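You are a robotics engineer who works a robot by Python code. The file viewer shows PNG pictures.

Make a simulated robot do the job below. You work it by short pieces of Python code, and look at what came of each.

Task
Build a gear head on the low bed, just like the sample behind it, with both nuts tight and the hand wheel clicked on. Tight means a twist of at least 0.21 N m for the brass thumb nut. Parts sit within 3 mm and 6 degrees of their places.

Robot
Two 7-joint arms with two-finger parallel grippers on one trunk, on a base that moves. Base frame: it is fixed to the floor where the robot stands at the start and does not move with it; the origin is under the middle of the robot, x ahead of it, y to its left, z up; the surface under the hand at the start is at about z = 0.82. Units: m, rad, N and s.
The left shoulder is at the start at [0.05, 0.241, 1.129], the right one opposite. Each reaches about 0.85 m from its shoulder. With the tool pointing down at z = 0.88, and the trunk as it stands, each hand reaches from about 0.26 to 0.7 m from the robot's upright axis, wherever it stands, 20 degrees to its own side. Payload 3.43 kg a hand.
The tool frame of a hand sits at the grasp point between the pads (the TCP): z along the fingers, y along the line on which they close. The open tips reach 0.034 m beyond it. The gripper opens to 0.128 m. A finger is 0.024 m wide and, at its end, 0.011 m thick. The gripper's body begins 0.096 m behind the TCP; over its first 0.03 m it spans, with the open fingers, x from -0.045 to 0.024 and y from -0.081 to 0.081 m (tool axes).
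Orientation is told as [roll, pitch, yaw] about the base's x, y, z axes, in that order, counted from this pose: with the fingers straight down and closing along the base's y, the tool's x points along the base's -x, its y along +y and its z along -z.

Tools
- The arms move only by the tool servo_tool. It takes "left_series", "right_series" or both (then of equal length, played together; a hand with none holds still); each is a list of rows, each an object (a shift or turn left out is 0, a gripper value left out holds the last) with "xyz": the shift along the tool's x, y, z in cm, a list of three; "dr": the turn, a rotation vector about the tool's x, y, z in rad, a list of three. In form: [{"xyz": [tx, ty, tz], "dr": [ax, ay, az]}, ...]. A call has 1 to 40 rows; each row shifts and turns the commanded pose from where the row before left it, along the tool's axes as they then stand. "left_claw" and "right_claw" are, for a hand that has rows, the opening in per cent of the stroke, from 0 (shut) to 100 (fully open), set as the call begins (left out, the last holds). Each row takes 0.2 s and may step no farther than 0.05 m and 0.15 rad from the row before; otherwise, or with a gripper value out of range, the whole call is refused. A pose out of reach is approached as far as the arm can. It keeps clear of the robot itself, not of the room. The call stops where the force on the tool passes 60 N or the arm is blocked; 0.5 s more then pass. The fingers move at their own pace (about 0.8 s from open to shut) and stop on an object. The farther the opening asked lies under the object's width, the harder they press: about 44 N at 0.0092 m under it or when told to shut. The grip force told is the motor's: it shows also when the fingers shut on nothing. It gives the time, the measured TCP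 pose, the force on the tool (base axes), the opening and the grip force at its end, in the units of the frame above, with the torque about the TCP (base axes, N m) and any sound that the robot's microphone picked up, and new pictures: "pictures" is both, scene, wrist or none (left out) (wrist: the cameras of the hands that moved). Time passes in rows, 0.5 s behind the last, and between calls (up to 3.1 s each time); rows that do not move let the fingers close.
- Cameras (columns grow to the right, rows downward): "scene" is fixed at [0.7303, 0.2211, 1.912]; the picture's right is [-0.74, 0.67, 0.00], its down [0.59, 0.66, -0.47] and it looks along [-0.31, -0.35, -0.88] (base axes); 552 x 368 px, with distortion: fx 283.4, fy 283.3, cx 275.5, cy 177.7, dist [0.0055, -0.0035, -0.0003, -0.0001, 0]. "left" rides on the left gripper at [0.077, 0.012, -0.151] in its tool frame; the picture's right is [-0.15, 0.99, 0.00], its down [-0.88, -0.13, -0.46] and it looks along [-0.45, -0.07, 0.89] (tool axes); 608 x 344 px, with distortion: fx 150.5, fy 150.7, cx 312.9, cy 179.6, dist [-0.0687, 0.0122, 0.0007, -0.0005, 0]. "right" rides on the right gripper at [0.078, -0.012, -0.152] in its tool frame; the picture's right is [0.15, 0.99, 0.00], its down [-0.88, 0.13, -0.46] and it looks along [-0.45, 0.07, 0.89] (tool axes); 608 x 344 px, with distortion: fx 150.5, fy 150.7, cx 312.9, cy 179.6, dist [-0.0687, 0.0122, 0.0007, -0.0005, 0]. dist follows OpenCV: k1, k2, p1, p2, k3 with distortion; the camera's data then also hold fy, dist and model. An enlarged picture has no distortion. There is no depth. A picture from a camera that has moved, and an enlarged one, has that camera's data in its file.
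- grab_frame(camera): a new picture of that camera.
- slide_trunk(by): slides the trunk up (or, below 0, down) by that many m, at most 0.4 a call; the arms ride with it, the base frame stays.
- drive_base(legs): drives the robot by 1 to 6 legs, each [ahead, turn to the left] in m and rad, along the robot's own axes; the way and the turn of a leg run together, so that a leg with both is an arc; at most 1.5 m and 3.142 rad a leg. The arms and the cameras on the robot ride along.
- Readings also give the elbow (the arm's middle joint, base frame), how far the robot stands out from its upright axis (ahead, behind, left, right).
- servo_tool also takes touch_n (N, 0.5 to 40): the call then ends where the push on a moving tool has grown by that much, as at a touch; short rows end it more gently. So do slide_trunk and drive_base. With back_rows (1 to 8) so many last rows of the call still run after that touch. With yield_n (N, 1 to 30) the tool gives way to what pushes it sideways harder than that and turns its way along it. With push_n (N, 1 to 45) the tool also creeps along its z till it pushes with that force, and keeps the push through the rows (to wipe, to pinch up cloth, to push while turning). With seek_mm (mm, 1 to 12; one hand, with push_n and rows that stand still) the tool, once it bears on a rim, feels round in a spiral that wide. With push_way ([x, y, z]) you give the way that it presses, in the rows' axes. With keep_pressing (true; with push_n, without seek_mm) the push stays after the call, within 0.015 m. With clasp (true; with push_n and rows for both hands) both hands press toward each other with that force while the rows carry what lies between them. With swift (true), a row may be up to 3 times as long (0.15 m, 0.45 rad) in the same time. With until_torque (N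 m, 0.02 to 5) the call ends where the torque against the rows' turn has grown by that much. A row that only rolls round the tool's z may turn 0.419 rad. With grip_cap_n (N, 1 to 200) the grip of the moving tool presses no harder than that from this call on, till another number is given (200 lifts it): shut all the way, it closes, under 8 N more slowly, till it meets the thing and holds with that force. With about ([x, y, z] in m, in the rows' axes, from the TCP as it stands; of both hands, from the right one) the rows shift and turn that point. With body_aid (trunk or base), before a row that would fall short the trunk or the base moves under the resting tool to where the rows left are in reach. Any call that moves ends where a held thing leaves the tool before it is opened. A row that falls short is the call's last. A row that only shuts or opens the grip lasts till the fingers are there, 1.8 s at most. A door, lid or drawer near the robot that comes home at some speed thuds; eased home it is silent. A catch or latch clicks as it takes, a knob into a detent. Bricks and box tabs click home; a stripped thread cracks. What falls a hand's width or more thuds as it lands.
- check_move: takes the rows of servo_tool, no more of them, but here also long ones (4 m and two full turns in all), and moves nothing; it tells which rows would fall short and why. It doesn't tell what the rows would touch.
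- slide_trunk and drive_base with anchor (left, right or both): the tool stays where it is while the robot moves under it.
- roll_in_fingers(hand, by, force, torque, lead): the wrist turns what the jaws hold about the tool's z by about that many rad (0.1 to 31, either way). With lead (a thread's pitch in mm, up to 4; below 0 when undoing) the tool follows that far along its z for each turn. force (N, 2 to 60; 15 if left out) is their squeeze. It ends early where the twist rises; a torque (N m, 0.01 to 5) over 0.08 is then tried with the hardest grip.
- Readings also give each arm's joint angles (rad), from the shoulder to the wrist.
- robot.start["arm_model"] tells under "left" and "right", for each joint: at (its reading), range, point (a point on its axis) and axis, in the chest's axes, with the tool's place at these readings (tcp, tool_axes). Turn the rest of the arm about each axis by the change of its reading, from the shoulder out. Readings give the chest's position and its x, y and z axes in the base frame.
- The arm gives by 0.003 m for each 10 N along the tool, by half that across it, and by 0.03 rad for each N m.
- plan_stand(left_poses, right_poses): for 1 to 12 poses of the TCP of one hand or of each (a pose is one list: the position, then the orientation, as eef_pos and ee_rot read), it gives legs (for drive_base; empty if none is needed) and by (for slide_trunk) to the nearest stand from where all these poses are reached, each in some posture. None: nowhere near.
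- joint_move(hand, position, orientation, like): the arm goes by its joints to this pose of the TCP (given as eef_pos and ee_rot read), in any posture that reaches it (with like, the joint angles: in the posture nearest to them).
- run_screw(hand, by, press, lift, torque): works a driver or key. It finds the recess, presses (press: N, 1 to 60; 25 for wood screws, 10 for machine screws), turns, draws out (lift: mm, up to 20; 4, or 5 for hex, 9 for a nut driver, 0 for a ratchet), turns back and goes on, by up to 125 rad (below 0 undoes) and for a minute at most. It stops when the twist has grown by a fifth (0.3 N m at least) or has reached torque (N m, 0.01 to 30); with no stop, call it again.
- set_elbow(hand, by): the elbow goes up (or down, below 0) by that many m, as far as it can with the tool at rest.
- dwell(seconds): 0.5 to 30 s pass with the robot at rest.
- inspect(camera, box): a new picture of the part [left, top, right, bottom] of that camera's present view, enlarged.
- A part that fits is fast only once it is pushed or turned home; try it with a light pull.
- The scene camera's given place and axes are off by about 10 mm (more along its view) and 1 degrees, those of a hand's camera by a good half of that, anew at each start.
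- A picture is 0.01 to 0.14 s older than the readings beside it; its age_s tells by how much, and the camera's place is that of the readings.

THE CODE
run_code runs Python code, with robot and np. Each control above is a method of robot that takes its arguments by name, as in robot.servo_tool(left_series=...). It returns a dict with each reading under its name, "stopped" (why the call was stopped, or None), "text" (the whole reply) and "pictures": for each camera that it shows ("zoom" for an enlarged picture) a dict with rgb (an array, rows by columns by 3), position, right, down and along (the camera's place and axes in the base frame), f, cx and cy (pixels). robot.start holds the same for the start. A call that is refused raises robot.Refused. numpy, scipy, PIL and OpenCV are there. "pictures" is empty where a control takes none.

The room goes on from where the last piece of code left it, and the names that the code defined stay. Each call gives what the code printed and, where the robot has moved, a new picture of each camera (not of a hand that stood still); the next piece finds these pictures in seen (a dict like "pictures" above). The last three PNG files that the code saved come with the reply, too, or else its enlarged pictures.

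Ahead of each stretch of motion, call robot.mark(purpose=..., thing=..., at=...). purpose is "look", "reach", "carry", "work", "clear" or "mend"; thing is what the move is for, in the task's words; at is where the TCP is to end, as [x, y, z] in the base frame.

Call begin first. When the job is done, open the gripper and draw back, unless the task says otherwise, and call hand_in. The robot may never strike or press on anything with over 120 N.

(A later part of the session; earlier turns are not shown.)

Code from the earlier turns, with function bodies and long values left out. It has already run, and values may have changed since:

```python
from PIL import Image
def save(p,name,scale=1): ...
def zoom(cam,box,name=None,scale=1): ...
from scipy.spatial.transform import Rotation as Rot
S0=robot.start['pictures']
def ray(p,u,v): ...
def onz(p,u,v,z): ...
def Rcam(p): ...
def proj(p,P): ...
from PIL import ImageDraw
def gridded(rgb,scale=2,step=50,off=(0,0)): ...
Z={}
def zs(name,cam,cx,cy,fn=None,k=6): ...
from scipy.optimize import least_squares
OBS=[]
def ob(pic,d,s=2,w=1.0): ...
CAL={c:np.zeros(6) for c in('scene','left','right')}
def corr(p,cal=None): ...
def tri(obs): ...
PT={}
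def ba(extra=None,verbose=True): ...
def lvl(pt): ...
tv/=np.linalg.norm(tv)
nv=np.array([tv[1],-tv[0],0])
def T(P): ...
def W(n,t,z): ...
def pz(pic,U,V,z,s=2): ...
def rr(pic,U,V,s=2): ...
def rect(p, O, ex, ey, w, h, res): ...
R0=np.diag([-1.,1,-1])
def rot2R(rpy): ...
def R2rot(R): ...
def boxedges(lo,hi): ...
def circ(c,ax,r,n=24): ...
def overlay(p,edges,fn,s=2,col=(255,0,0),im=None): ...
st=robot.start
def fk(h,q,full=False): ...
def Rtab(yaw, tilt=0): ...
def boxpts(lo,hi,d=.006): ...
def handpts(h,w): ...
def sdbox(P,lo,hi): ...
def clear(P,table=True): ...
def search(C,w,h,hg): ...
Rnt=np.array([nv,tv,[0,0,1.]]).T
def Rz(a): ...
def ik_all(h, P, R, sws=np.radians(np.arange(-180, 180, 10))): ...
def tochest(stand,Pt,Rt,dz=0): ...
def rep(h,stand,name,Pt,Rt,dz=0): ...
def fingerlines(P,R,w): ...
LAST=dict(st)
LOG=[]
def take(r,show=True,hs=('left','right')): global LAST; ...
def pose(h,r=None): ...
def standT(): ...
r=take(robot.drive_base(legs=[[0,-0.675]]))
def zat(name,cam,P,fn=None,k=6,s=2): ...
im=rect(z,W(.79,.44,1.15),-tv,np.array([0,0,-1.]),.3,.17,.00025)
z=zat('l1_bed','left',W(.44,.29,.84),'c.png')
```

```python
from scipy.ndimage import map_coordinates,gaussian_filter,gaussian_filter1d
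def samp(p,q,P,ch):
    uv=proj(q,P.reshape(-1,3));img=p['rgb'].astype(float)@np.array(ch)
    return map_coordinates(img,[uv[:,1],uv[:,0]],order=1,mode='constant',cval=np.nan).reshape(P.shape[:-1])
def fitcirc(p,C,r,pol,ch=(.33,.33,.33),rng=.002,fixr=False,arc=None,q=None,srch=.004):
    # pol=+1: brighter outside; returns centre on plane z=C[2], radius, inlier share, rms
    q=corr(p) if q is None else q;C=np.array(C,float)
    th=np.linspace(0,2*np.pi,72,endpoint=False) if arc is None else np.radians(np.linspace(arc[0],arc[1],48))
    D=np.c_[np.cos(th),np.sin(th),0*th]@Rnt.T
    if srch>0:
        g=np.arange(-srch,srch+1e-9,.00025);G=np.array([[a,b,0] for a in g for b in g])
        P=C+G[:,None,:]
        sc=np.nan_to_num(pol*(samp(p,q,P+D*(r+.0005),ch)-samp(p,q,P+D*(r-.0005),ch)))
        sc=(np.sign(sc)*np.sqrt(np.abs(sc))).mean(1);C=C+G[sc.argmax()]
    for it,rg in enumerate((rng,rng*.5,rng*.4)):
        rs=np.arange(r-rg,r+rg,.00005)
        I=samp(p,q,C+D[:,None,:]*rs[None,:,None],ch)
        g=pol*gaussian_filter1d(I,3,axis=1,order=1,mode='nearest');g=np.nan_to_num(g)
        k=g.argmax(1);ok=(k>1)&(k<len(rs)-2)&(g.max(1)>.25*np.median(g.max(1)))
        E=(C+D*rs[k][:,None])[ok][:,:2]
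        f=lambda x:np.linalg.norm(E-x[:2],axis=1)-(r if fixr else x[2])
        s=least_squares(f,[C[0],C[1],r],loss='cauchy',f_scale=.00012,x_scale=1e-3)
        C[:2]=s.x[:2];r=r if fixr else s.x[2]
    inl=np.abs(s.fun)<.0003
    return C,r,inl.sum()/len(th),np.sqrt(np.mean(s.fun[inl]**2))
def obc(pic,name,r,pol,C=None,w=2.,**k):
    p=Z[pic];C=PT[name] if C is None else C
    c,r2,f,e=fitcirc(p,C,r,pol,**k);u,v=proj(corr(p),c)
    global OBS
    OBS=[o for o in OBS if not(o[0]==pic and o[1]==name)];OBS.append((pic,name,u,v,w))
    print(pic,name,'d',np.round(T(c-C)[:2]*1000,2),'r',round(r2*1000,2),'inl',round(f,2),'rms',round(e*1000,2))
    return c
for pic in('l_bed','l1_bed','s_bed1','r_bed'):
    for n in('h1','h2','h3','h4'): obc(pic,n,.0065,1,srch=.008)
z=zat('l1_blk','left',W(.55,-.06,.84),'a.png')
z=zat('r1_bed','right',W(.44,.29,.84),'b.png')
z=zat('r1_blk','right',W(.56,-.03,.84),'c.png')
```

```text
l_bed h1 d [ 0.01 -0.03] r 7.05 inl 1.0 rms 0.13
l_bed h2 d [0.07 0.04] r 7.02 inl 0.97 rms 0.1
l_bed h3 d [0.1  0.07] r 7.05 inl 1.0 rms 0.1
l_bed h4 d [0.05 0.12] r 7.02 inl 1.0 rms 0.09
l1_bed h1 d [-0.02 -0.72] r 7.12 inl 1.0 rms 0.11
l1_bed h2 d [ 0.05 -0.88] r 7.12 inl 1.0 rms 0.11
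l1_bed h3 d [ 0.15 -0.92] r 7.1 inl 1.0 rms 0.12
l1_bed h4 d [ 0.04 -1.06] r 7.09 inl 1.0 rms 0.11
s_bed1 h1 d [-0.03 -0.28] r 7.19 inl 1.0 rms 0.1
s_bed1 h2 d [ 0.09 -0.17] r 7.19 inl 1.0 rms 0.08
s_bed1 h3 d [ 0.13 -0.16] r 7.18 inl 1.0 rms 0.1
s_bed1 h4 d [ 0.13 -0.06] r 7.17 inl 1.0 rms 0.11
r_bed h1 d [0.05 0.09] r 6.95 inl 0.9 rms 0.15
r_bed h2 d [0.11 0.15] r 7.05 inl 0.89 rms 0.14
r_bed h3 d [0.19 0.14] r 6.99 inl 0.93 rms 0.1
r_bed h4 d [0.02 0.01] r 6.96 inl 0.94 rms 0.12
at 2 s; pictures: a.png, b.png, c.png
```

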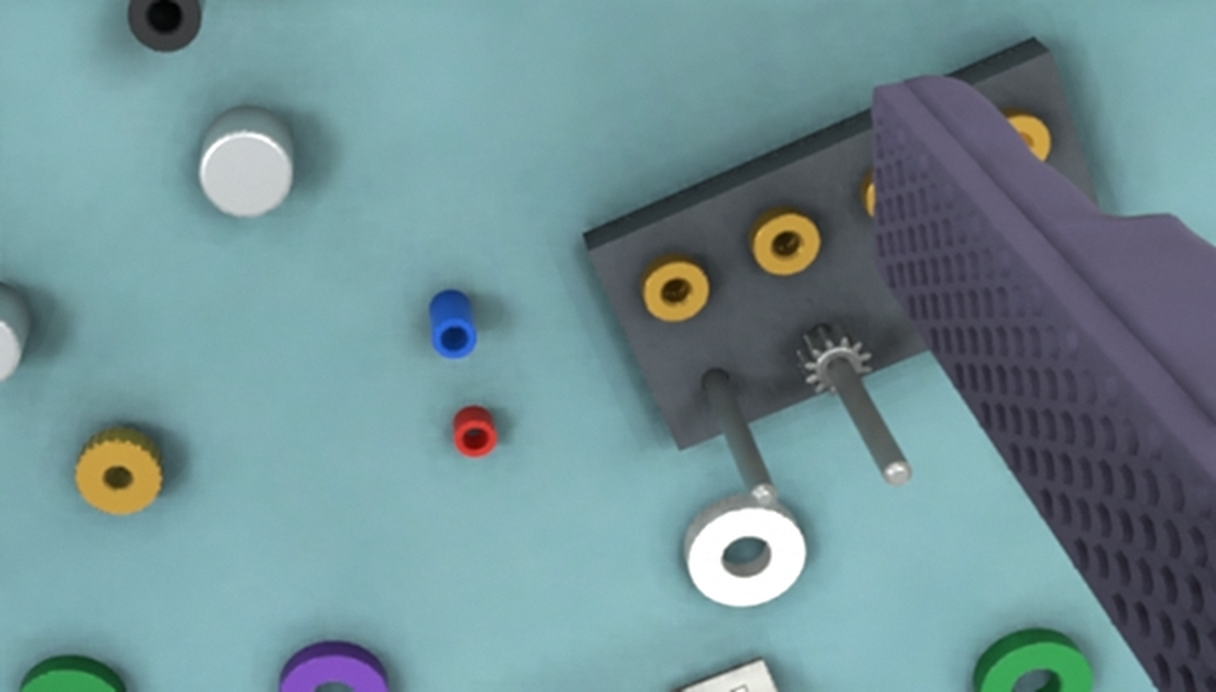

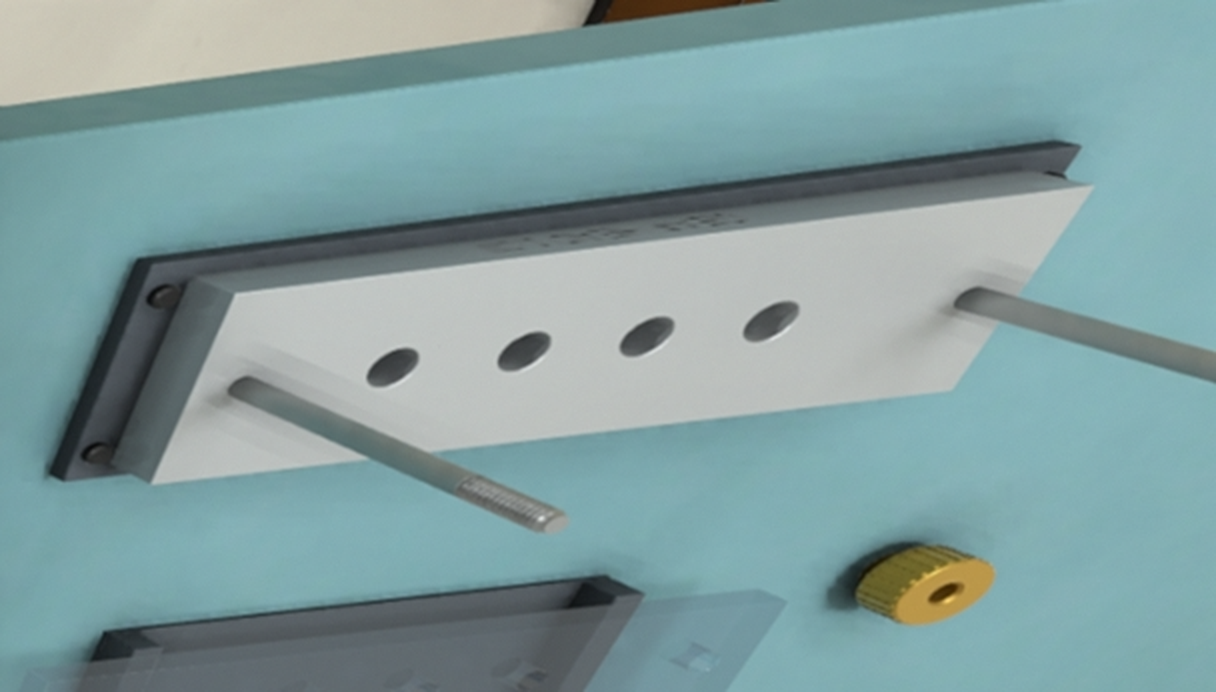

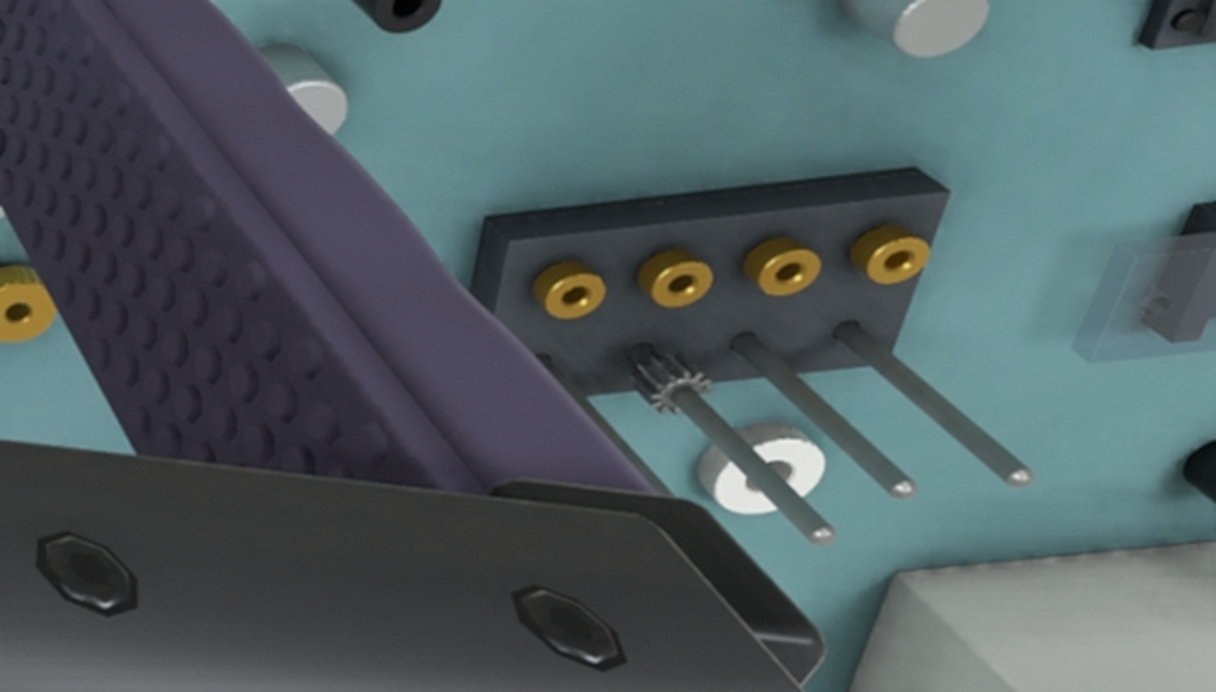

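```python
for n in('h1','h2','h3','h4'): obc('r1_bed',n,.007,1,srch=.008)
ob('l1_bed',dict(studR=(349,571),p1=(119,446),p2=(171,673),p3=(1029,7),p4=(1028,288)))
ob('r1_bed',dict(studR=(556,522),p1=(236,294),p2=(154,484),p3=(1092,186),p4=(953,390),nutA=(946,594)))
ob('l1_blk',dict(b1=(676,291),b2=(786,243),red1=(475,437),blue1=(454,339),nutB=(118,477),W1=(746,554),k1=(588,250),k2=(680,449),k3=(1050,51),tubeA=(165,16)))
ob('r1_blk',dict(b1=(575,296),b2=(681,284),b3=(789,272),b4=(899,260),k1=(508,240),k3=(948,190),nutB=(17,313),tubeA=(405,5)))
ob('zs6',dict(tubeA=(836,463)))
MOUNT={h:[] for h in('left','right')}
def addmount(h,p,r=None):
    P,R=pose(h,r);MOUNT[h].append(np.r_[R.T@(p['position']-P),(Rcam(p)@R).ravel()])
for h in MOUNT: addmount(h,S0[h],st);addmount(h,seen[h])
def mount(h):
    m=np.mean(MOUNT[h],0);U,_,Vt=np.linalg.svd(m[3:].reshape(3,3));return m[:3],U@Vt
def toolcam(p):
    # the same picture with its camera expressed in the tool frame
    q=dict(p);t,M=mount(p['cam']);q['position']=t;q['right'],q['down'],q['along']=M;return q
FOB=[]
def fob(pic,w,d,s=2):
    for (sx,sy),(U,V) in d.items(): FOB.append((pic,w,sx,sy,(U+.5)/s-.5,(V+.5)/s-.5))
fob('left_f0',.1277,{(1,-1):(812,175),(-1,-1):(853,345)});fob('left_f1',.1277,{(1,1):(381,143),(-1,1):(384,313)})
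fob('right_f0',.1279,{(1,-1):(823,147),(-1,-1):(824,331)});fob('right_f1',.1279,{(1,1):(432,126),(-1,1):(379,294)})
FP=np.array([.012,0.]);DP={}
def vkey(p): return (p['cam'],)+tuple(np.round(p['position'],4))
def corr(p,cal=None,dp=None):
    cal=CAL if cal is None else cal;dp=DP if dp is None else dp
    c=cal[p['cam']]+dp.get(vkey(p),0);R=Rcam(p)
    U,_,Vt=np.linalg.svd(R);R=U@Vt
    R2=Rot.from_rotvec(c[3:]).as_matrix().T@R
    q=dict(p);q['position']=np.array(p['position'])+R.T@c[:3];q['right'],q['down'],q['along']=R2
    return q
from scipy.sparse import lil_matrix
def ba(extra=None,verbose=True,sp=.0004,sr=.001):
    global FP
    names=sorted({o[1] for o in OBS if len({vkey(Z[q[0]]) for q in OBS if q[1]==o[1]})>1})
    for n in names:
        if n not in PT: PT[n]=tri([(corr(Z[o[0]]),o[2],o[3]) for o in OBS if o[1]==n])
    ob_=[o for o in OBS if o[1] in names];pics=sorted({o[0] for o in ob_})
    byp={k:[o for o in ob_ if o[0]==k] for k in pics};ob_=sum(byp.values(),[])
    vs=sorted({vkey(Z[k]) for k in pics if Z[k]['cam']!='scene'})
    x0=np.r_[np.concatenate([CAL[c] for c in CAL]),FP,np.concatenate([DP.get(v,np.zeros(6)) for v in vs]),np.concatenate([PT[n] for n in names])]
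    sig={'scene':[.01,.01,.015,.017,.017,.017],'left':[.005]*3+[.009]*3,'right':[.005]*3+[.009]*3};i0=20+6*len(vs)
    tc={k:toolcam(Z[k]) for k in {f[0] for f in FOB}}
    def un(x): return {c:x[6*i:6*i+6] for i,c in enumerate(CAL)},x[18:20],{v:x[20+6*i:26+6*i] for i,v in enumerate(vs)},{n:x[i0+3*i:i0+3+3*i] for i,n in enumerate(names)}
    def res(x):
        cal,fp,dp,pt=un(x);r=[]
        for k in pics:
            o=byp[k];r.append(((np.atleast_2d(proj(corr(Z[k],cal,dp),[pt[a[1]] for a in o]))-[a[2:4] for a in o])*np.array([[a[4]] for a in o])/.5).ravel())
        cz={k:corr(tc[k],cal,{}) for k in tc}
        r+=[(proj(cz[f[0]],[f[2]*fp[0],f[3]*(f[1]/2-fp[1]),.034])-f[4:6])/1.2 for f in FOB]
        r+=[cal[c]/sig[c] for c in cal]+[(fp-[.012,0])/.001]+[dp[v]/([sp]*3+[sr]*3) for v in vs]
        if extra: r.append(extra(pt))
        return np.concatenate(r)
    s=least_squares(res,x0,x_scale=1e-3,loss='soft_l1',f_scale=2,max_nfev=25)
    cal,FP,dp,pt=un(s.x);CAL.update(cal);PT.update(pt);DP.update(dp)
    r=s.fun[:2*len(ob_)].reshape(-1,2)
    if verbose:
        print('rms',np.sqrt((r**2).mean())*.5,CAL,'FP',FP,'\nfingers',np.round(s.fun[2*len(ob_):2*len(ob_)+2*len(FOB)]*1.2,1))
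        for v in vs: print('  ',v[0],np.round(dp[v]*1000,2))
        for o,e in zip(ob_,r):
            if np.abs(e).max()>3: print('  big',o[:2],e*.5/o[4])
import time;t0=time.time();ba(lvl);print(time.time()-t0)
for n in('h1','h2','h3','h4','b1','b4','k1','W1','studR','studL','red1','blue1','nutA','tubeA','c0'): print(n,T(PT[n]))
```

```text
r1_bed h1 d [ 0.08 -1.43] r 7.05 inl 0.83 rms 0.15
r1_bed h2 d [ 0.02 -1.51] r 7.06 inl 0.79 rms 0.15
r1_bed h3 d [ 0.04 -1.57] r 7.05 inl 0.78 rms 0.15
r1_bed h4 d [-0.16 -1.66] r 6.99 inl 0.89 rms 0.14
rms 0.2911735712288606 {'scene': array([-0.0099,  0.0052, -0.001 , -0.0133,  0.0084,  0.0111]), 'left': array([-0.0005, -0.0023, -0.013 ,  0.0003,  0.0081,  0.0091]), 'right': array([ 0.0012,  0.0014, -0.0052, -0.0029, -0.0056, -0.0012])} FP [ 0.0115 -0.0006] 
fingers [-1.2  0.9  4.4 -3.2 -0.5 -0.1 -0.4  2.1  0.   0.5 -1.   0.2  0.9 -0.6  0.4 -0.2]
   left [ 0.01 -0.27 -0.54  0.1  -0.3  -0.27]
   left [-0.06  0.02  0.09  0.16  0.26  0.07]
   right [ 0.11  0.14  0.05  0.4  -0.14 -0.31]
   right [-0.29 -0.1   0.2  -0.52 -0.21  0.61]
2.5650558471679688
h1 [0.4418 0.3394 0.8387]
h2 [0.4416 0.3034 0.8387]
h3 [0.4414 0.2674 0.8387]
h4 [0.4411 0.2284 0.8386]
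b1 [ 0.5446 -0.0325  0.8429]
b4 [0.5453 0.0754 0.8429]
k1 [ 0.5246 -0.0522  0.8327]
W1 [ 0.6573 -0.0475  0.8269]
studR [0.4412 0.183  0.92  ]
studL [0.4424 0.3963 0.9201]
red1 [ 0.572  -0.1116  0.8293]
blue1 [ 0.53   -0.1011  0.8408]
nutA [0.5723 0.4664 0.8334]
tubeA [ 0.392  -0.1262  0.8735]
c0 [0.5874 0.3901 0.8367]
at 2 s; pictures: none, as the robot has not moved
```

```python
from scipy.spatial.transform import Slerp
ZT=.8167
def poseT(h):
    P,R=pose(h);return Rnt.T@P,Rnt.T@R
CMD={}
def mkpath(P0,R0_,wps,blend=.03,v=.04,w=.13,vend=None,ease=True):
    # wps: list of (P,R or None) in table axes; rounded corners, eased ends
    Ps=[np.array(P0,float)]+[np.array(a[0],float) for a in wps];Rs=[R0_]+[a[1] for a in wps]
    L=np.r_[0,np.cumsum([max(np.linalg.norm(Ps[i+1]-Ps[i]),1e-5) for i in range(len(Ps)-1)])]
    ks=[i for i in range(len(Rs)) if Rs[i] is not None];rr_=[Rs[i] for i in ks];ls=[L[i] for i in ks]
    if ks[-1]!=len(Rs)-1: rr_.append(rr_[-1]);ls.append(L[-1])
    sl=Slerp(ls,Rot.from_matrix(np.array(rr_)))
    s=np.unique(np.r_[np.linspace(0,L[-1],800),np.concatenate([np.linspace(L[i],L[i+1],60) for i in range(len(L)-1)])]);s=np.clip(s,0,L[-1])
    P=np.array([np.interp(s,L,[p[k] for p in Ps]) for k in range(3)]).T
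    for i in range(1,len(Ps)-1):
        b=blend[i-1] if isinstance(blend,(list,tuple)) else blend
        a0=min(b,(L[i]-L[i-1])*(.999 if i==1 else .5));a1=min(b,(L[i+1]-L[i])*(.999 if i==len(Ps)-2 else .5))
        if b<=0: continue
        A=Ps[i]+(Ps[i-1]-Ps[i])*a0/(L[i]-L[i-1]);B=Ps[i]+(Ps[i+1]-Ps[i])*a1/(L[i+1]-L[i])
        m=(s>L[i]-a0)&(s<L[i]+a1);u=((s[m]-L[i]+a0)/(a0+a1))[:,None]
        P[m]=(1-u)**2*A+2*u*(1-u)*Ps[i]+u*u*B
    Rr=sl(s);dl=np.linalg.norm(np.diff(P,axis=0),axis=1);da=(Rr[:-1].inv()*Rr[1:]).magnitude()
    c=np.r_[0,np.cumsum(np.maximum(dl/v,da/w))];tot=c[-1]
    if ease:
        N=max(2,int(np.ceil(tot+1.6)));wts=np.ones(N)
        wts[0]=.4
        if N>3: wts[1]=.85;wts[-2]=.7
        wts[-1]=.3
        while tot/wts.sum()>1: wts=np.insert(wts,len(wts)//2,1.)
    else: wts=np.ones(max(1,int(np.ceil(tot-1e-6))))
    cs=np.cumsum(wts)/wts.sum()*tot;ss=np.interp(cs,c,s)
    return [(np.array([np.interp(x,s,P[:,k]) for k in range(3)]),sl(min(x,L[-1])).as_matrix()) for x in ss]
def torows(P,R,path):
    rows=[]
    for P1,R1 in path:
        rows.append(dict(xyz=[round(float(a),4) for a in R.T@(P1-P)*100],dr=[round(float(a),5) for a in Rot.from_matrix(R.T@R1).as_rotvec()]));P,R=P1,R1
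    return rows
def move(h,wps,claw=None,blend=.03,v=.04,w=.13,ease=True,hold=0,pre=0,start=None,check=False,show=True,**kw):
    P,R=start if start is not None else poseT(h)
    path=mkpath(P,R,wps,blend,v,w,ease=ease);z0=dict(xyz=[0,0,0],dr=[0,0,0])
    rows=[z0]*pre+torows(P,R,path)+[z0]*hold
    if check: return robot.check_move(**{h+'_series':rows})
    a={h+'_series':rows}
    if claw is not None: a[h+'_claw']=float(claw)
    r=take(robot.servo_tool(**a,**kw),show,hs=(h,))
    CMD[h]=path[-1];P1,R1=poseT(h)
    if show: print('  rows',len(rows),'err mm',np.round((P1-path[-1][0])*1000,1),'deg',np.round(np.degrees(Rot.from_matrix(R1@path[-1][1].T).as_rotvec()),2))
    return r
def pct(w): return w/.128*100
def mark(purpose,thing,Pt): robot.mark(purpose=purpose,thing=thing,at=[float(a) for a in Rnt@np.array(Pt)])
RY=Rtab(-55)
b=T(PT['b4']);tg=np.array([b[0],b[1],1.0])
print(move('left',[(tg,RY)],check=True)['text'])
mark('reach','brass bush',[b[0],b[1],.87])
r=move('left',[(tg+[-.03,-.02,.07],None),(tg,RY)],claw=pct(.06),blend=.07)
```

```text
every row is in reach
t=4.9 stopped=None base=[-0.0062, 0.0016, -0.663] chest=[0.0006, 0.0002, 1.1283]
 left: T=[0.5443 0.0739 0.9986] rpy=[  0.    -0.11 -54.99] w=0.0598 g=0.1 F=[-0.5, 0.4, 0.3] M=[-0.04, -0.01, -0.02] q=[ 1.89  0.76 -1.7   1.58  1.8  -1.66  0.16] elb=[0.398 0.337 1.203]
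  > left joints allow a turn about the tool's z of: [3.142, -2.793]
  rows 10 err mm [-1.  -1.5 -1.4] deg [-0.09 -0.07  0.01]
at 5 s; pictures: scene, left
```

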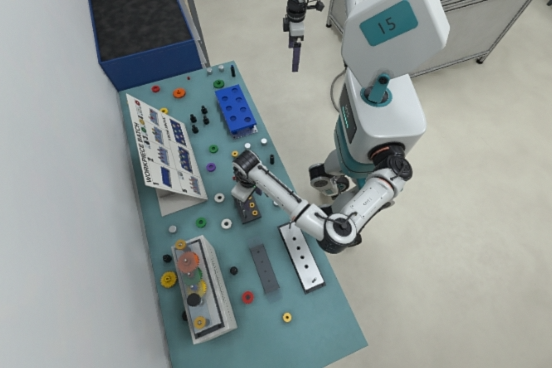

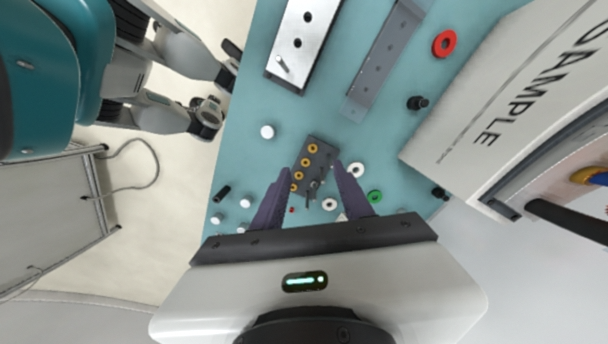

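```python
addmount('left',seen['left'])
z=zat('l2_blk','left',W(.56,.04,.86),'a.png')
z=zat('l2_bed','left',W(.44,.22,.85),'b.png',k=4)
p=robot.grab_frame(camera='left')['pictures']['left'];print(p['position'],seen['left']['position'],z['position'])
for n in('h2','h3','h4'): obc('l2_bed',n,.007,1,srch=.005)
YB=(.6,.5,-1.1)
for n in('b1','b2','b3','b4'): obc('l2_blk',n,.01,-1,ch=(.7,.5,-.5),srch=.004)
```

```text
[ 0.527  -0.0426  1.1494] [ 0.527  -0.0426  1.1494] [ 0.527  -0.0426  1.1494]
l2_bed h2 d [-5586.99 11014.57] r 12363.59 inl 0.0 rms nan
l2_bed h3 d [0.48 0.16] r 7.25 inl 1.0 rms 0.05
l2_bed h4 d [0.52 0.09] r 7.23 inl 1.0 rms 0.05
l2_blk b1 d [ 0.69 -0.32] r 9.98 inl 0.61 rms 0.07
l2_blk b2 d [ 0.84 -0.22] r 9.91 inl 1.0 rms 0.1
l2_blk b3 d [ 0.82 -0.11] r 9.92 inl 1.0 rms 0.07
l2_blk b4 d [0.6  0.05] r 9.94 inl 1.0 rms 0.06
at 5 s; pictures: a.png, b.png
```

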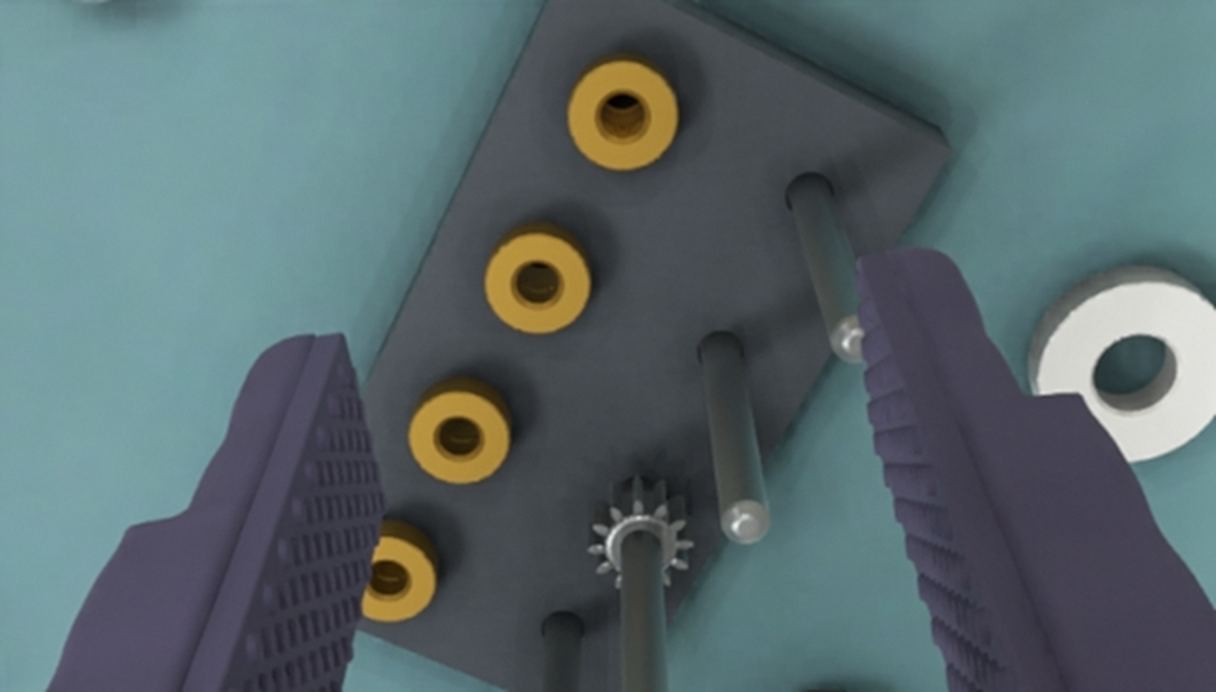

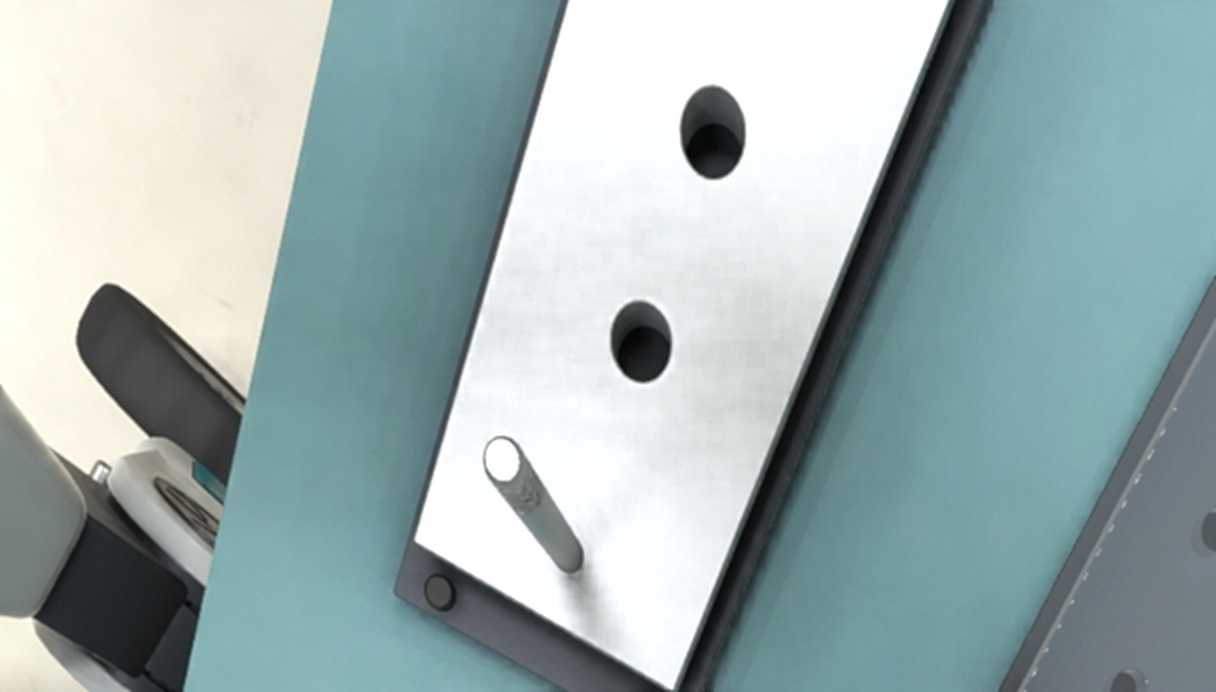

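```python
OBS=[o for o in OBS if not(o[0]=='l2_bed' and o[1]=='h2')]
FOB=[f for f in FOB if not(f[0]=='left_f0' and f[2]==-1)]
fob('l2_blk',.0598,{(1,-1):(343,334),(1,1):(858,259)})
ob('l2_bed',dict(studR=(503,459),p1=(414,541),p2=(674,690)))
ob('l2_blk',dict(k4=(950,150)))
ba(lvl)
for n in('h1','h2','h3','h4','b1','b2','b3','b4','k1','W1','studR','studL','red1','blue1','nutA','tubeA','c0'): print(n,T(PT[n]))
print(np.std(MOUNT['left'],0)[:3],mount('left')[0])
```

```text
rms 0.2985279233159338 {'scene': array([-0.0088,  0.0034, -0.0017, -0.0144,  0.0071,  0.0122]), 'left': array([-0.0006, -0.0019, -0.0139, -0.0006,  0.0079,  0.0093]), 'right': array([ 0.0012,  0.0012, -0.0058, -0.0045, -0.0059, -0.001 ])} FP [ 0.0115 -0.0008] 
fingers [ 0.5  0.5 -0.3 -0.3 -0.2  1.2  0.2  0.8 -0.7 -0.   0.6 -0.6  0.3 -0.7  0.4  0.  -0.  -0.3]
   left [ 0.05 -0.27 -0.6   0.06  0.03 -0.12]
   left [-0.1   0.01  0.1   0.09  0.15 -0.01]
   left [-0.1  -0.15  0.18  0.4  -0.3   0.22]
   right [ 0.09  0.22 -0.    0.3   0.12 -0.05]
   right [-0.31  0.02  0.12 -0.72 -0.54  0.38]
h1 [0.4424 0.3392 0.8399]
h2 [0.4421 0.3032 0.8399]
h3 [0.4419 0.2672 0.8399]
h4 [0.4416 0.2283 0.8398]
b1 [ 0.5449 -0.0327  0.8443]
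b2 [0.5452 0.0033 0.8442]
b3 [0.5454 0.0393 0.8441]
b4 [0.5456 0.0754 0.8443]
k1 [ 0.525  -0.0523  0.8341]
W1 [ 0.6577 -0.0476  0.8283]
studR [0.4415 0.1828 0.9213]
studL [0.4428 0.396  0.9213]
red1 [ 0.5724 -0.1117  0.8306]
blue1 [ 0.5303 -0.1012  0.8421]
nutA [0.5729 0.4661 0.8348]
tubeA [ 0.3924 -0.1262  0.8747]
c0 [0.5879 0.3898 0.838 ]
[0.0009 0.0002 0.0001] [ 0.0779  0.0119 -0.1509]
at 5 s; pictures: none, as the robot has not moved
```

```python
ZT=.8183
b=T(PT['b4'])
r=move('left',[([b[0],b[1],.8745],RY)],claw=pct(.029),v=.03)
addmount('left',robot.grab_frame(camera='left')['pictures']['left'])
z=zat('l3_blk','left',W(.55,.06,.85),'a.png')
for n in('b2','b3','b4'): obc('l3_blk',n,.00995,-1,ch=(.7,.5,-.5),srch=.004)
def campose(h,p=None,cal=True):
    # tool pose implied by the picture's camera data
    p=robot.grab_frame(camera=h)['pictures'][h] if p is None else p
    t,M=mount(h);Rc=Rcam(p);U,_,Vt=np.linalg.svd(Rc);R=(U@Vt).T@M
    return Rnt.T@(p['position']-R@t),Rnt.T@R
print(campose('left')[0],np.array(MOUNT['left'])[:,:3])
```

```text
t=6.4 stopped=None base=[-0.0062, 0.0016, -0.663] chest=[0.0007, -0.0005, 1.1321]
 left: T=[0.5466 0.0765 0.874 ] rpy=[  0.06   0.17 -55.04] w=0.0287 g=0.1 F=[0.7, 1.3, -0.3] M=[0.01, 0.0, 0.0] q=[ 1.68  0.77 -1.79  1.62  1.64 -1.42  0.18] elb=[0.405 0.337 1.153]
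  > left joints allow a turn about the tool's z of: [3.142, -2.793]
  rows 6 err mm [ 1.   1.1 -0.5] deg [ 0.17  0.05 -0.04]
l3_blk b2 d [-1.84 -1.51] r 10.31 inl 0.39 rms 0.14
l3_blk b3 d [-0.29 -0.68] r 9.59 inl 0.51 rms 0.12
l3_blk b4 d [-0.71 -0.47] r 9.9 inl 0.94 rms 0.11
[0.5461 0.0757 0.8739] [[ 0.0781  0.0119 -0.151 ]
 [ 0.0768  0.0121 -0.1508]
 [ 0.0789  0.0116 -0.151 ]
 [ 0.0778  0.0109 -0.1506]]
at 6 s; pictures: scene, left, a.png
```

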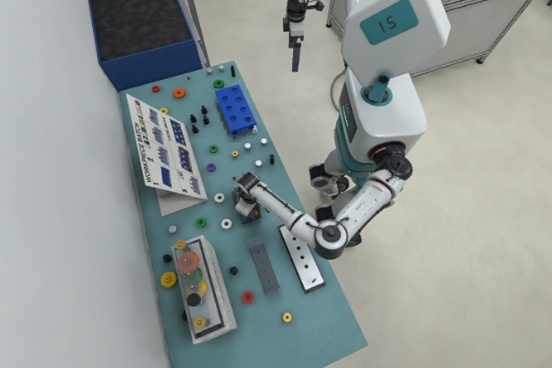

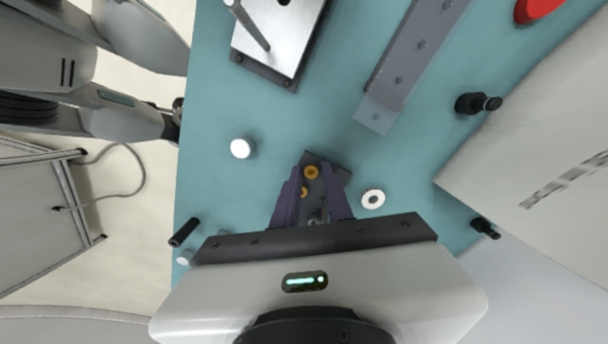

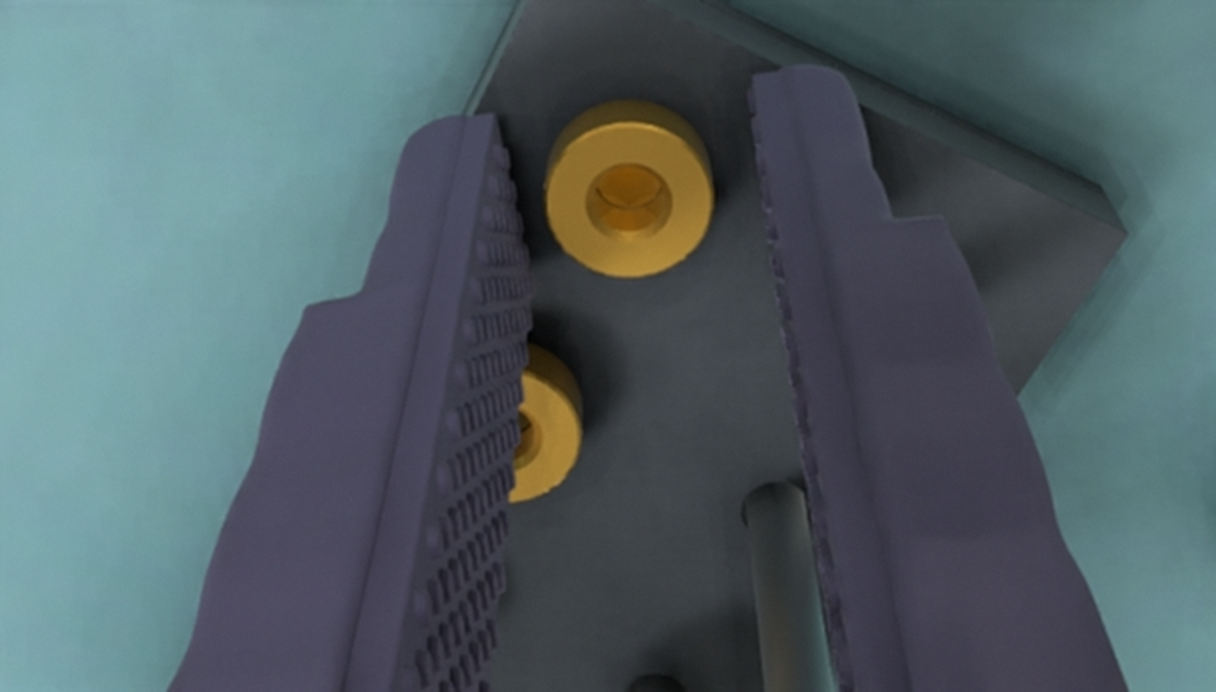

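```python
OBS=[o for o in OBS if not(o[0]=='l3_blk' and o[1] in('b2','b3'))]
fob('l3_blk',.0287,{(1,-1):(494,114),(1,1):(752,76)})
ob('l3_blk',dict(k4=(1127,233)))
z=zat('l3_bed','left',W(.44,.19,.85),'a.png',k=4)
obc('l3_bed','h4',.00724,1,srch=.004)
ba(lvl)
def toolpt(h,p,Pw):
    # world point measured in picture p -> tool frame (pose noise cancels)
    q=corr(p);c=Rcam(q)@(np.array(Pw)-q['position']);t=corr(toolcam(p),dp={})
    return t['position']+Rcam(t).T@c
c,r_,f,e=fitcirc(Z['l3_blk'],PT['b4'],.00995,-1,ch=(.7,.5,-.5));print(toolpt('left',Z['l3_blk'],c),r_)
for n in('h4','b4','k4','studR'): print(n,T(PT[n]))
```

```text
l3_bed h4 d [-0.49 -0.61] r 7.3 inl 0.47 rms 0.05
rms 0.29940126972866643 {'scene': array([-0.0085,  0.0035, -0.0021, -0.0143,  0.007 ,  0.012 ]), 'left': array([-0.0002, -0.0019, -0.0143, -0.0003,  0.0076,  0.0091]), 'right': array([ 0.0013,  0.0013, -0.0062, -0.0043, -0.0059, -0.0012])} FP [ 0.0115 -0.0009] 
fingers [ 0.4  0.2 -0.3 -0.5 -0.2  1.1  0.3  0.7 -0.7 -0.1  0.6 -0.6  0.2 -0.6  0.1 -0.2  0.2 -0.5  0.4  0.3 -0.   0.5]
   left [-0.07 -0.21 -0.65 -0.   -0.08 -0.16]
   left [-0.13  0.03  0.16 -0.02  0.28  0.04]
   left [-0.35 -0.18  0.28  0.24 -0.62  0.08]
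   left [ 0.3  -0.03 -0.1   0.31  0.15  0.1 ]
   right [ 0.07  0.2  -0.02  0.29  0.13 -0.1 ]
   right [-0.21  0.03  0.12 -0.7  -0.44  0.41]
[ 0.0002 -0.0011  0.0295] 0.00991106598709815
h4 [0.4414 0.2284 0.84  ]
b4 [0.5454 0.0755 0.8444]
k4 [0.6053 0.0947 0.8343]
studR [0.4413 0.183  0.9214]
at 6 s; pictures: a.png
```

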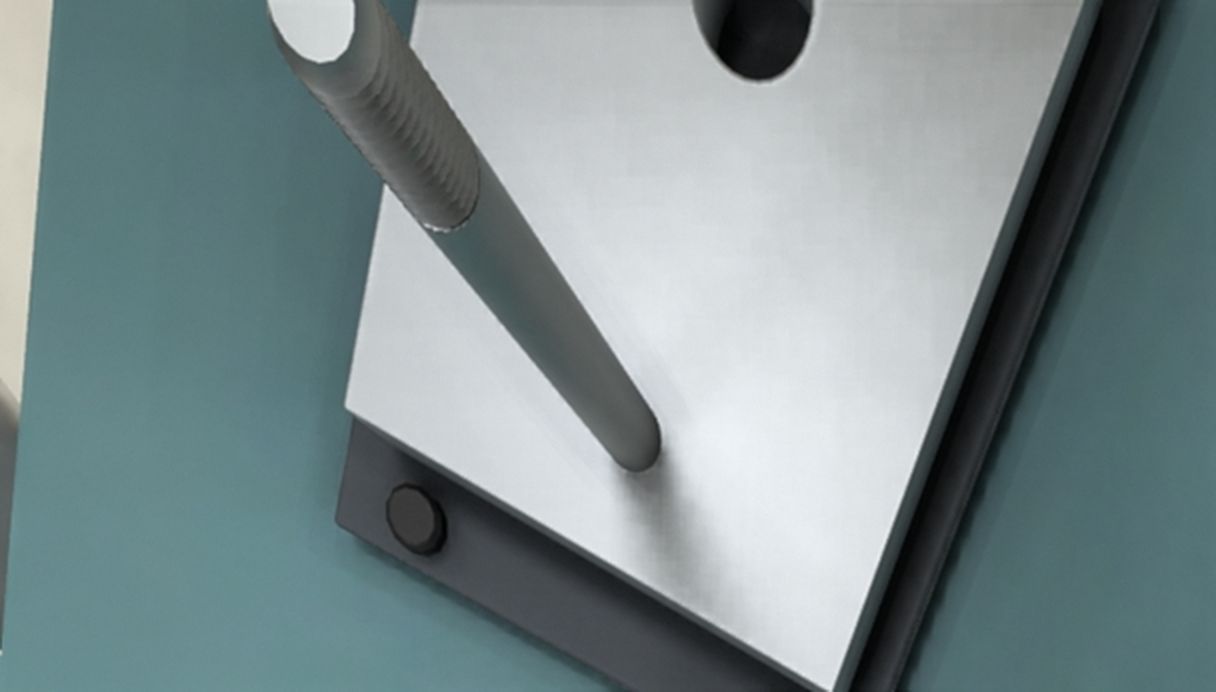

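```python
def step(h,xyz,dr=(0,0,0),claw=None,n=1,hold=0,show=True,**kw):
    rows=[dict(xyz=[float(a)*100/n for a in xyz],dr=[float(a)/n for a in dr])]*n+[dict(xyz=[0,0,0],dr=[0,0,0])]*hold
    a={h+'_series':rows}
    if claw is not None: a[h+'_claw']=float(claw)
    return take(robot.servo_tool(**a,**kw),show,hs=(h,))
r=step('left',[.0002,-.0011,.002],claw=0,hold=2)
print(r['text'])
z=zat('l4_blk','left',W(.55,.06,.85),'a.png');addmount('left',z)
c,r_,f,e=fitcirc(z,PT['b4'],.00995,-1,ch=(.7,.5,-.5));print(toolpt('left',z,c),r_,f,T(c),campose('left')[0])
```

```text
t=7.1 stopped=None base=[-0.0062, 0.0016, -0.663] chest=[0.0006, -0.0004, 1.1321]
 left: T=[0.5454 0.0774 0.872 ] rpy=[  0.06   0.17 -55.04] w=0.0184 g=43.8 F=[1.0, 0.2, 1.0] M=[0.03, -0.01, 0.01] q=[ 1.68  0.78 -1.79  1.62  1.64 -1.42  0.18] elb=[0.405 0.337 1.153]
  > left_mean force: [-0.24, 0.07, 0.85]
  > right_mean force: [0.2, 0.17, 0.28]
  > left joints allow a turn about the tool's z of: [3.142, -2.793]
time_s: 7.1
left_eef_pos: [0.5378, -0.1193, 0.872]
left_ee_rot: [0.001, 0.003, -1.32]
left_ft_force: [1.0, 0.2, 1.0]
left_mean force: [-0.24, 0.07, 0.85]
left_ft_torque: [0.03, -0.01, 0.01]
left_gripper_width: 0.0184
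left_grasp_force: 43.8
left_joint angles: [1.676, 0.775, -1.791, 1.625, 1.637, -1.422, 0.182]
left_elbow: [0.4975, 0.1733, 1.1526]
right_eef_pos: [0.036, -0.4387, 1.1307]
right_ee_rot: [0.0, 0.0, -0.665]
right_ft_force: [-0.6, -0.1, 0.2]
right_mean force: [0.2, 0.17, 0.28]
right_ft_torque: [0.01, 0.02, 0.03]
right_gripper_width: 0.1279
right_grasp_force: 0.0
right_joint angles: [-0.014, 2.093, 0.593, 2.046, -0.834, 1.765, -2.424]
right_elbow: [-0.2554, -0.4407, 1.295]
left joints allow a turn about the tool's z of: [3.142, -2.793]
trunk travel left (down, up): [-0.3, 0.101]
robot x, y, heading: [-0.0062, 0.0016, -0.663]
stands out: [0.556, 0.28, 0.512, 0.578]
chest position: [0.0006, -0.0004, 1.1321]
chest axes: [[0.7874, -0.6164, 0.0002], [0.6164, 0.7874, 0.0], [-0.0002, 0.0001, 1.0]]
[-0.0012 -0.0002  0.0282] 0.00990086973613317 0.6527777777777778 [0.5461 0.0747 0.8444] [0.5455 0.0757 0.8726]
at 7 s; pictures: scene, left, a.png
```

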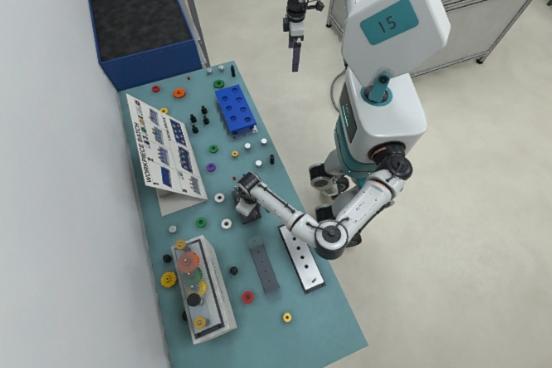

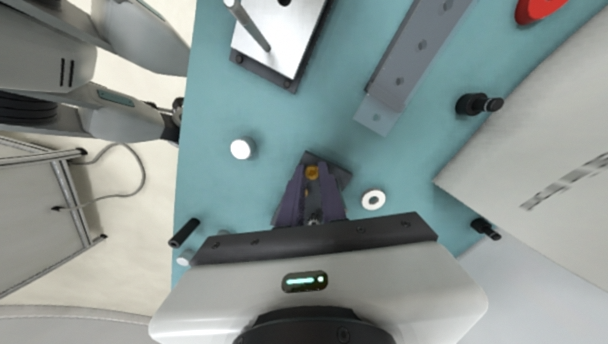

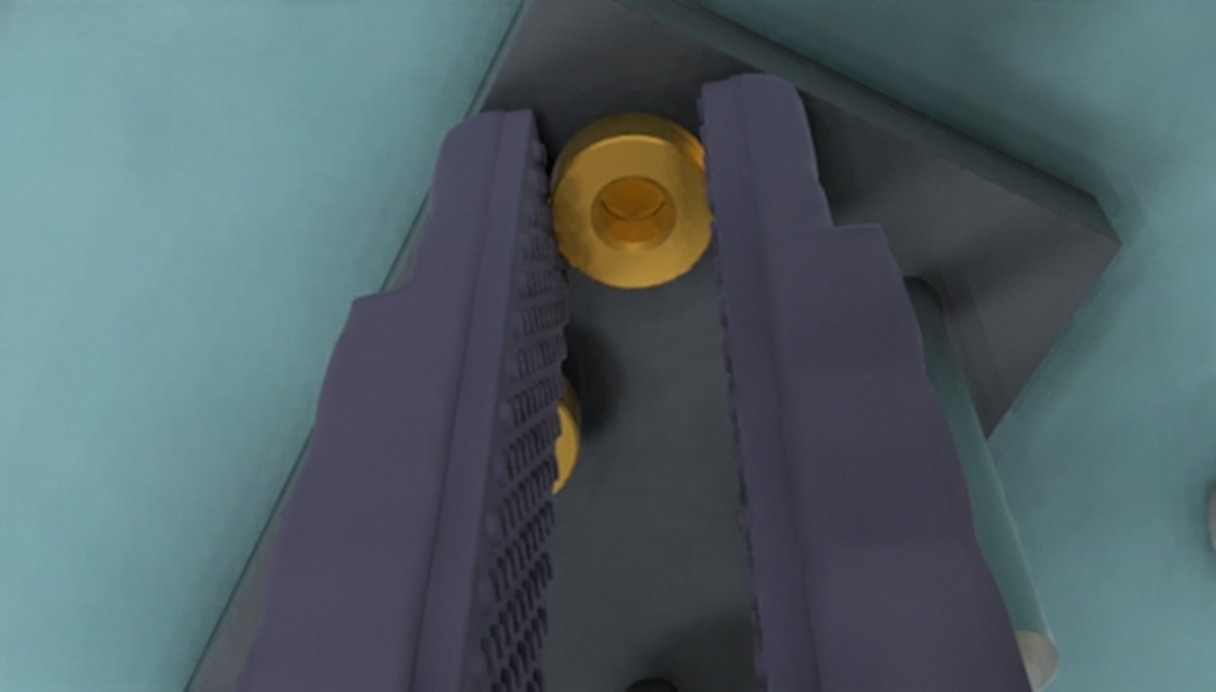

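```python
P,R=poseT('left');h=T(PT['h1'])
off=np.array([-.0012,-.0002,0])
tg=np.array([h[0],h[1],.915])-RY@off
mark('carry','brass bush',[h[0],h[1],.876])
r=move('left',[(P+[0,0,.046],None),([.50,.21,.922],None),(tg,RY)],blend=[.02,.05],v=.035)
z=zat('l5','left',W(h[0],h[1]-.01,.85),'a.png');addmount('left',z)
for n in('h1','h2','h3'): obc('l5',n,.00724,1,srch=.003)
```

```text
t=9.7 stopped=None base=[-0.0062, 0.0016, -0.663] chest=[-0.0002, 0.0007, 1.1276]
 left: T=[0.4394 0.3389 0.9166] rpy=[  0.06   0.06 -55.04] w=0.0186 g=44.1 F=[1.1, 0.4, 0.2] M=[0.04, -0.01, 0.04] q=[ 1.83  1.69 -1.72  2.08  1.59 -1.68 -0.26] elb=[0.196 0.517 1.122]
  > left joints allow a turn about the tool's z of: [2.618, -3.142]
  rows 11 err mm [-2.2 -1.5  1.6] deg [ 0.08 -0.01 -0.04]
l5 h1 d [-1.18 -0.14] r 7.13 inl 0.83 rms 0.04
l5 h2 d [0.87 0.67] r 6.41 inl 0.51 rms 0.13
l5 h3 d [ 4.08 -0.5 ] r 6.34 inl 0.32 rms 0.15
at 10 s; pictures: scene, left, a.png
```

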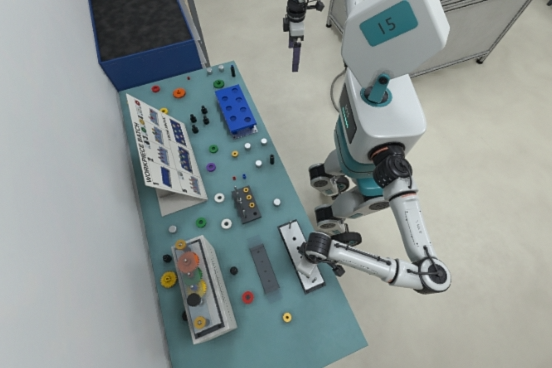

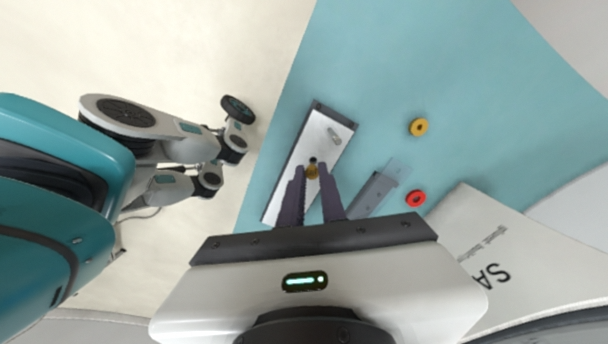

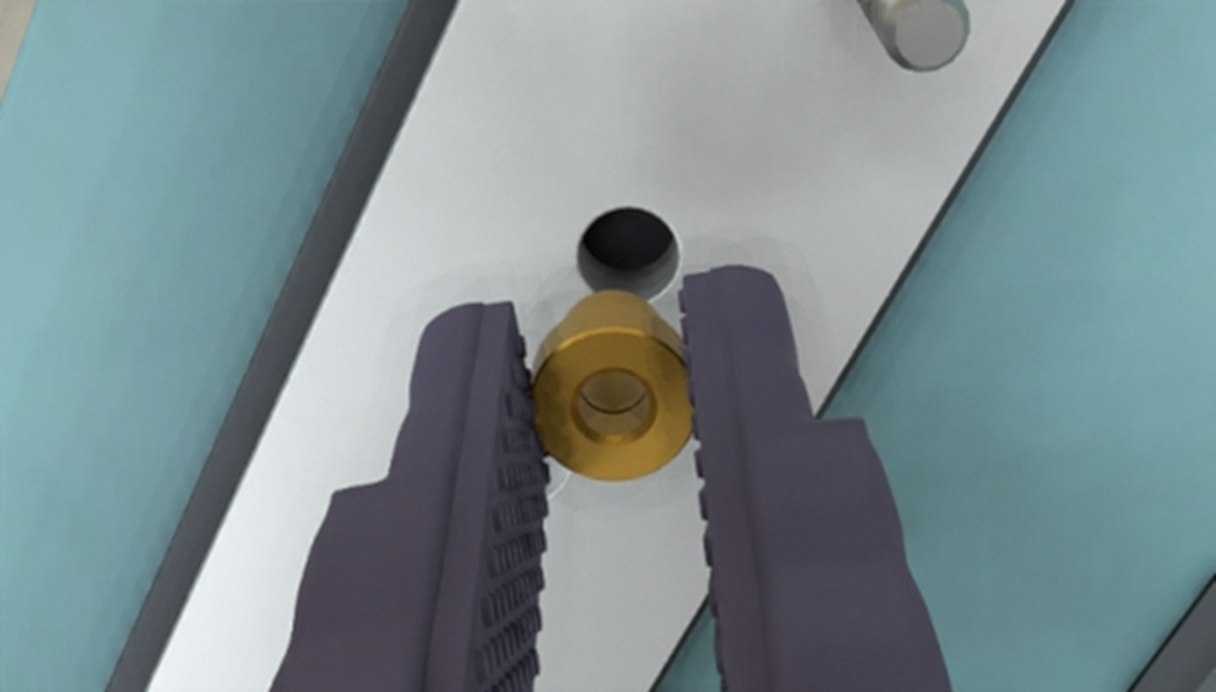

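```python
OBS=[o for o in OBS if not(o[0]=='l5' and o[1] in('h2','h3'))]
def tq(p): return corr(toolcam(p),dp={})
def fused(h,p=None):
    P1,R1=poseT(h);P2,R2=campose(h,p)
    return (P1+P2)/2,Rot.from_matrix([R1,R2]).mean().as_matrix()
def drawt(p,items,fn,crop=None,s=2):
    im=Image.fromarray(p['rgb']).resize((p['rgb'].shape[1]*s,p['rgb'].shape[0]*s),Image.BICUBIC);d=ImageDraw.Draw(im);q=tq(p)
    for it in items:
        c,r=it[:2];ax=it[2] if len(it)>2 else [0,0,1]
        for a,b in circ(c,ax,r,48)[::2]:
            uv=(proj(q,[a,b])+.5)*s-.5;d.line([tuple(uv[0]),tuple(uv[1])],fill=(255,0,255))
    if crop: im=im.crop(crop)
    im.save(fn)
Pf,Rf=fused('left',z);print(Pf,campose('left',z)[0])
ht=Rf.T@(T(PT['h1'])-Pf);print('pred',ht)
ch,rh,f,e=fitcirc(z,ht,.0072,1,q=tq(z),srch=.003);print('hole',ch,rh,f,e)
cb,rb,f,e=fitcirc(z,[-.001,0,.028],.0099,1,ch=(0,0,1),q=tq(z),srch=.002,fixr=True);print('bush',cb,rb,f,e)
cb2,rb2,f,e=fitcirc(z,[-.001,0,.028],.005,1,ch=(.5,.5,0),q=tq(z),srch=.002);print('bore',cb2,rb2,f,e)
drawt(z,[(ch,rh),(cb,rb),(cb2,rb2),(cb+[0,0,.008],.01),(cb+[0,0,.022],.007)],'a.png',crop=(400,150,850,520))
```

```text
[0.4392 0.3387 0.9164] [0.439  0.3385 0.9161]
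pred [-0.0012  0.0027  0.0763]
hole [-0.0006  0.0019  0.0763] 0.007135654880784881 0.8333333333333334 4.1661497624035355e-05
bush [-0.0012 -0.0005  0.028 ] 0.0099 0.6805555555555556 9.48411520662344e-05
bore [-0.0014 -0.0005  0.028 ] 0.005086625040998075 0.9583333333333334 2.7497488057468657e-05
at 10 s; pictures: a.png
```

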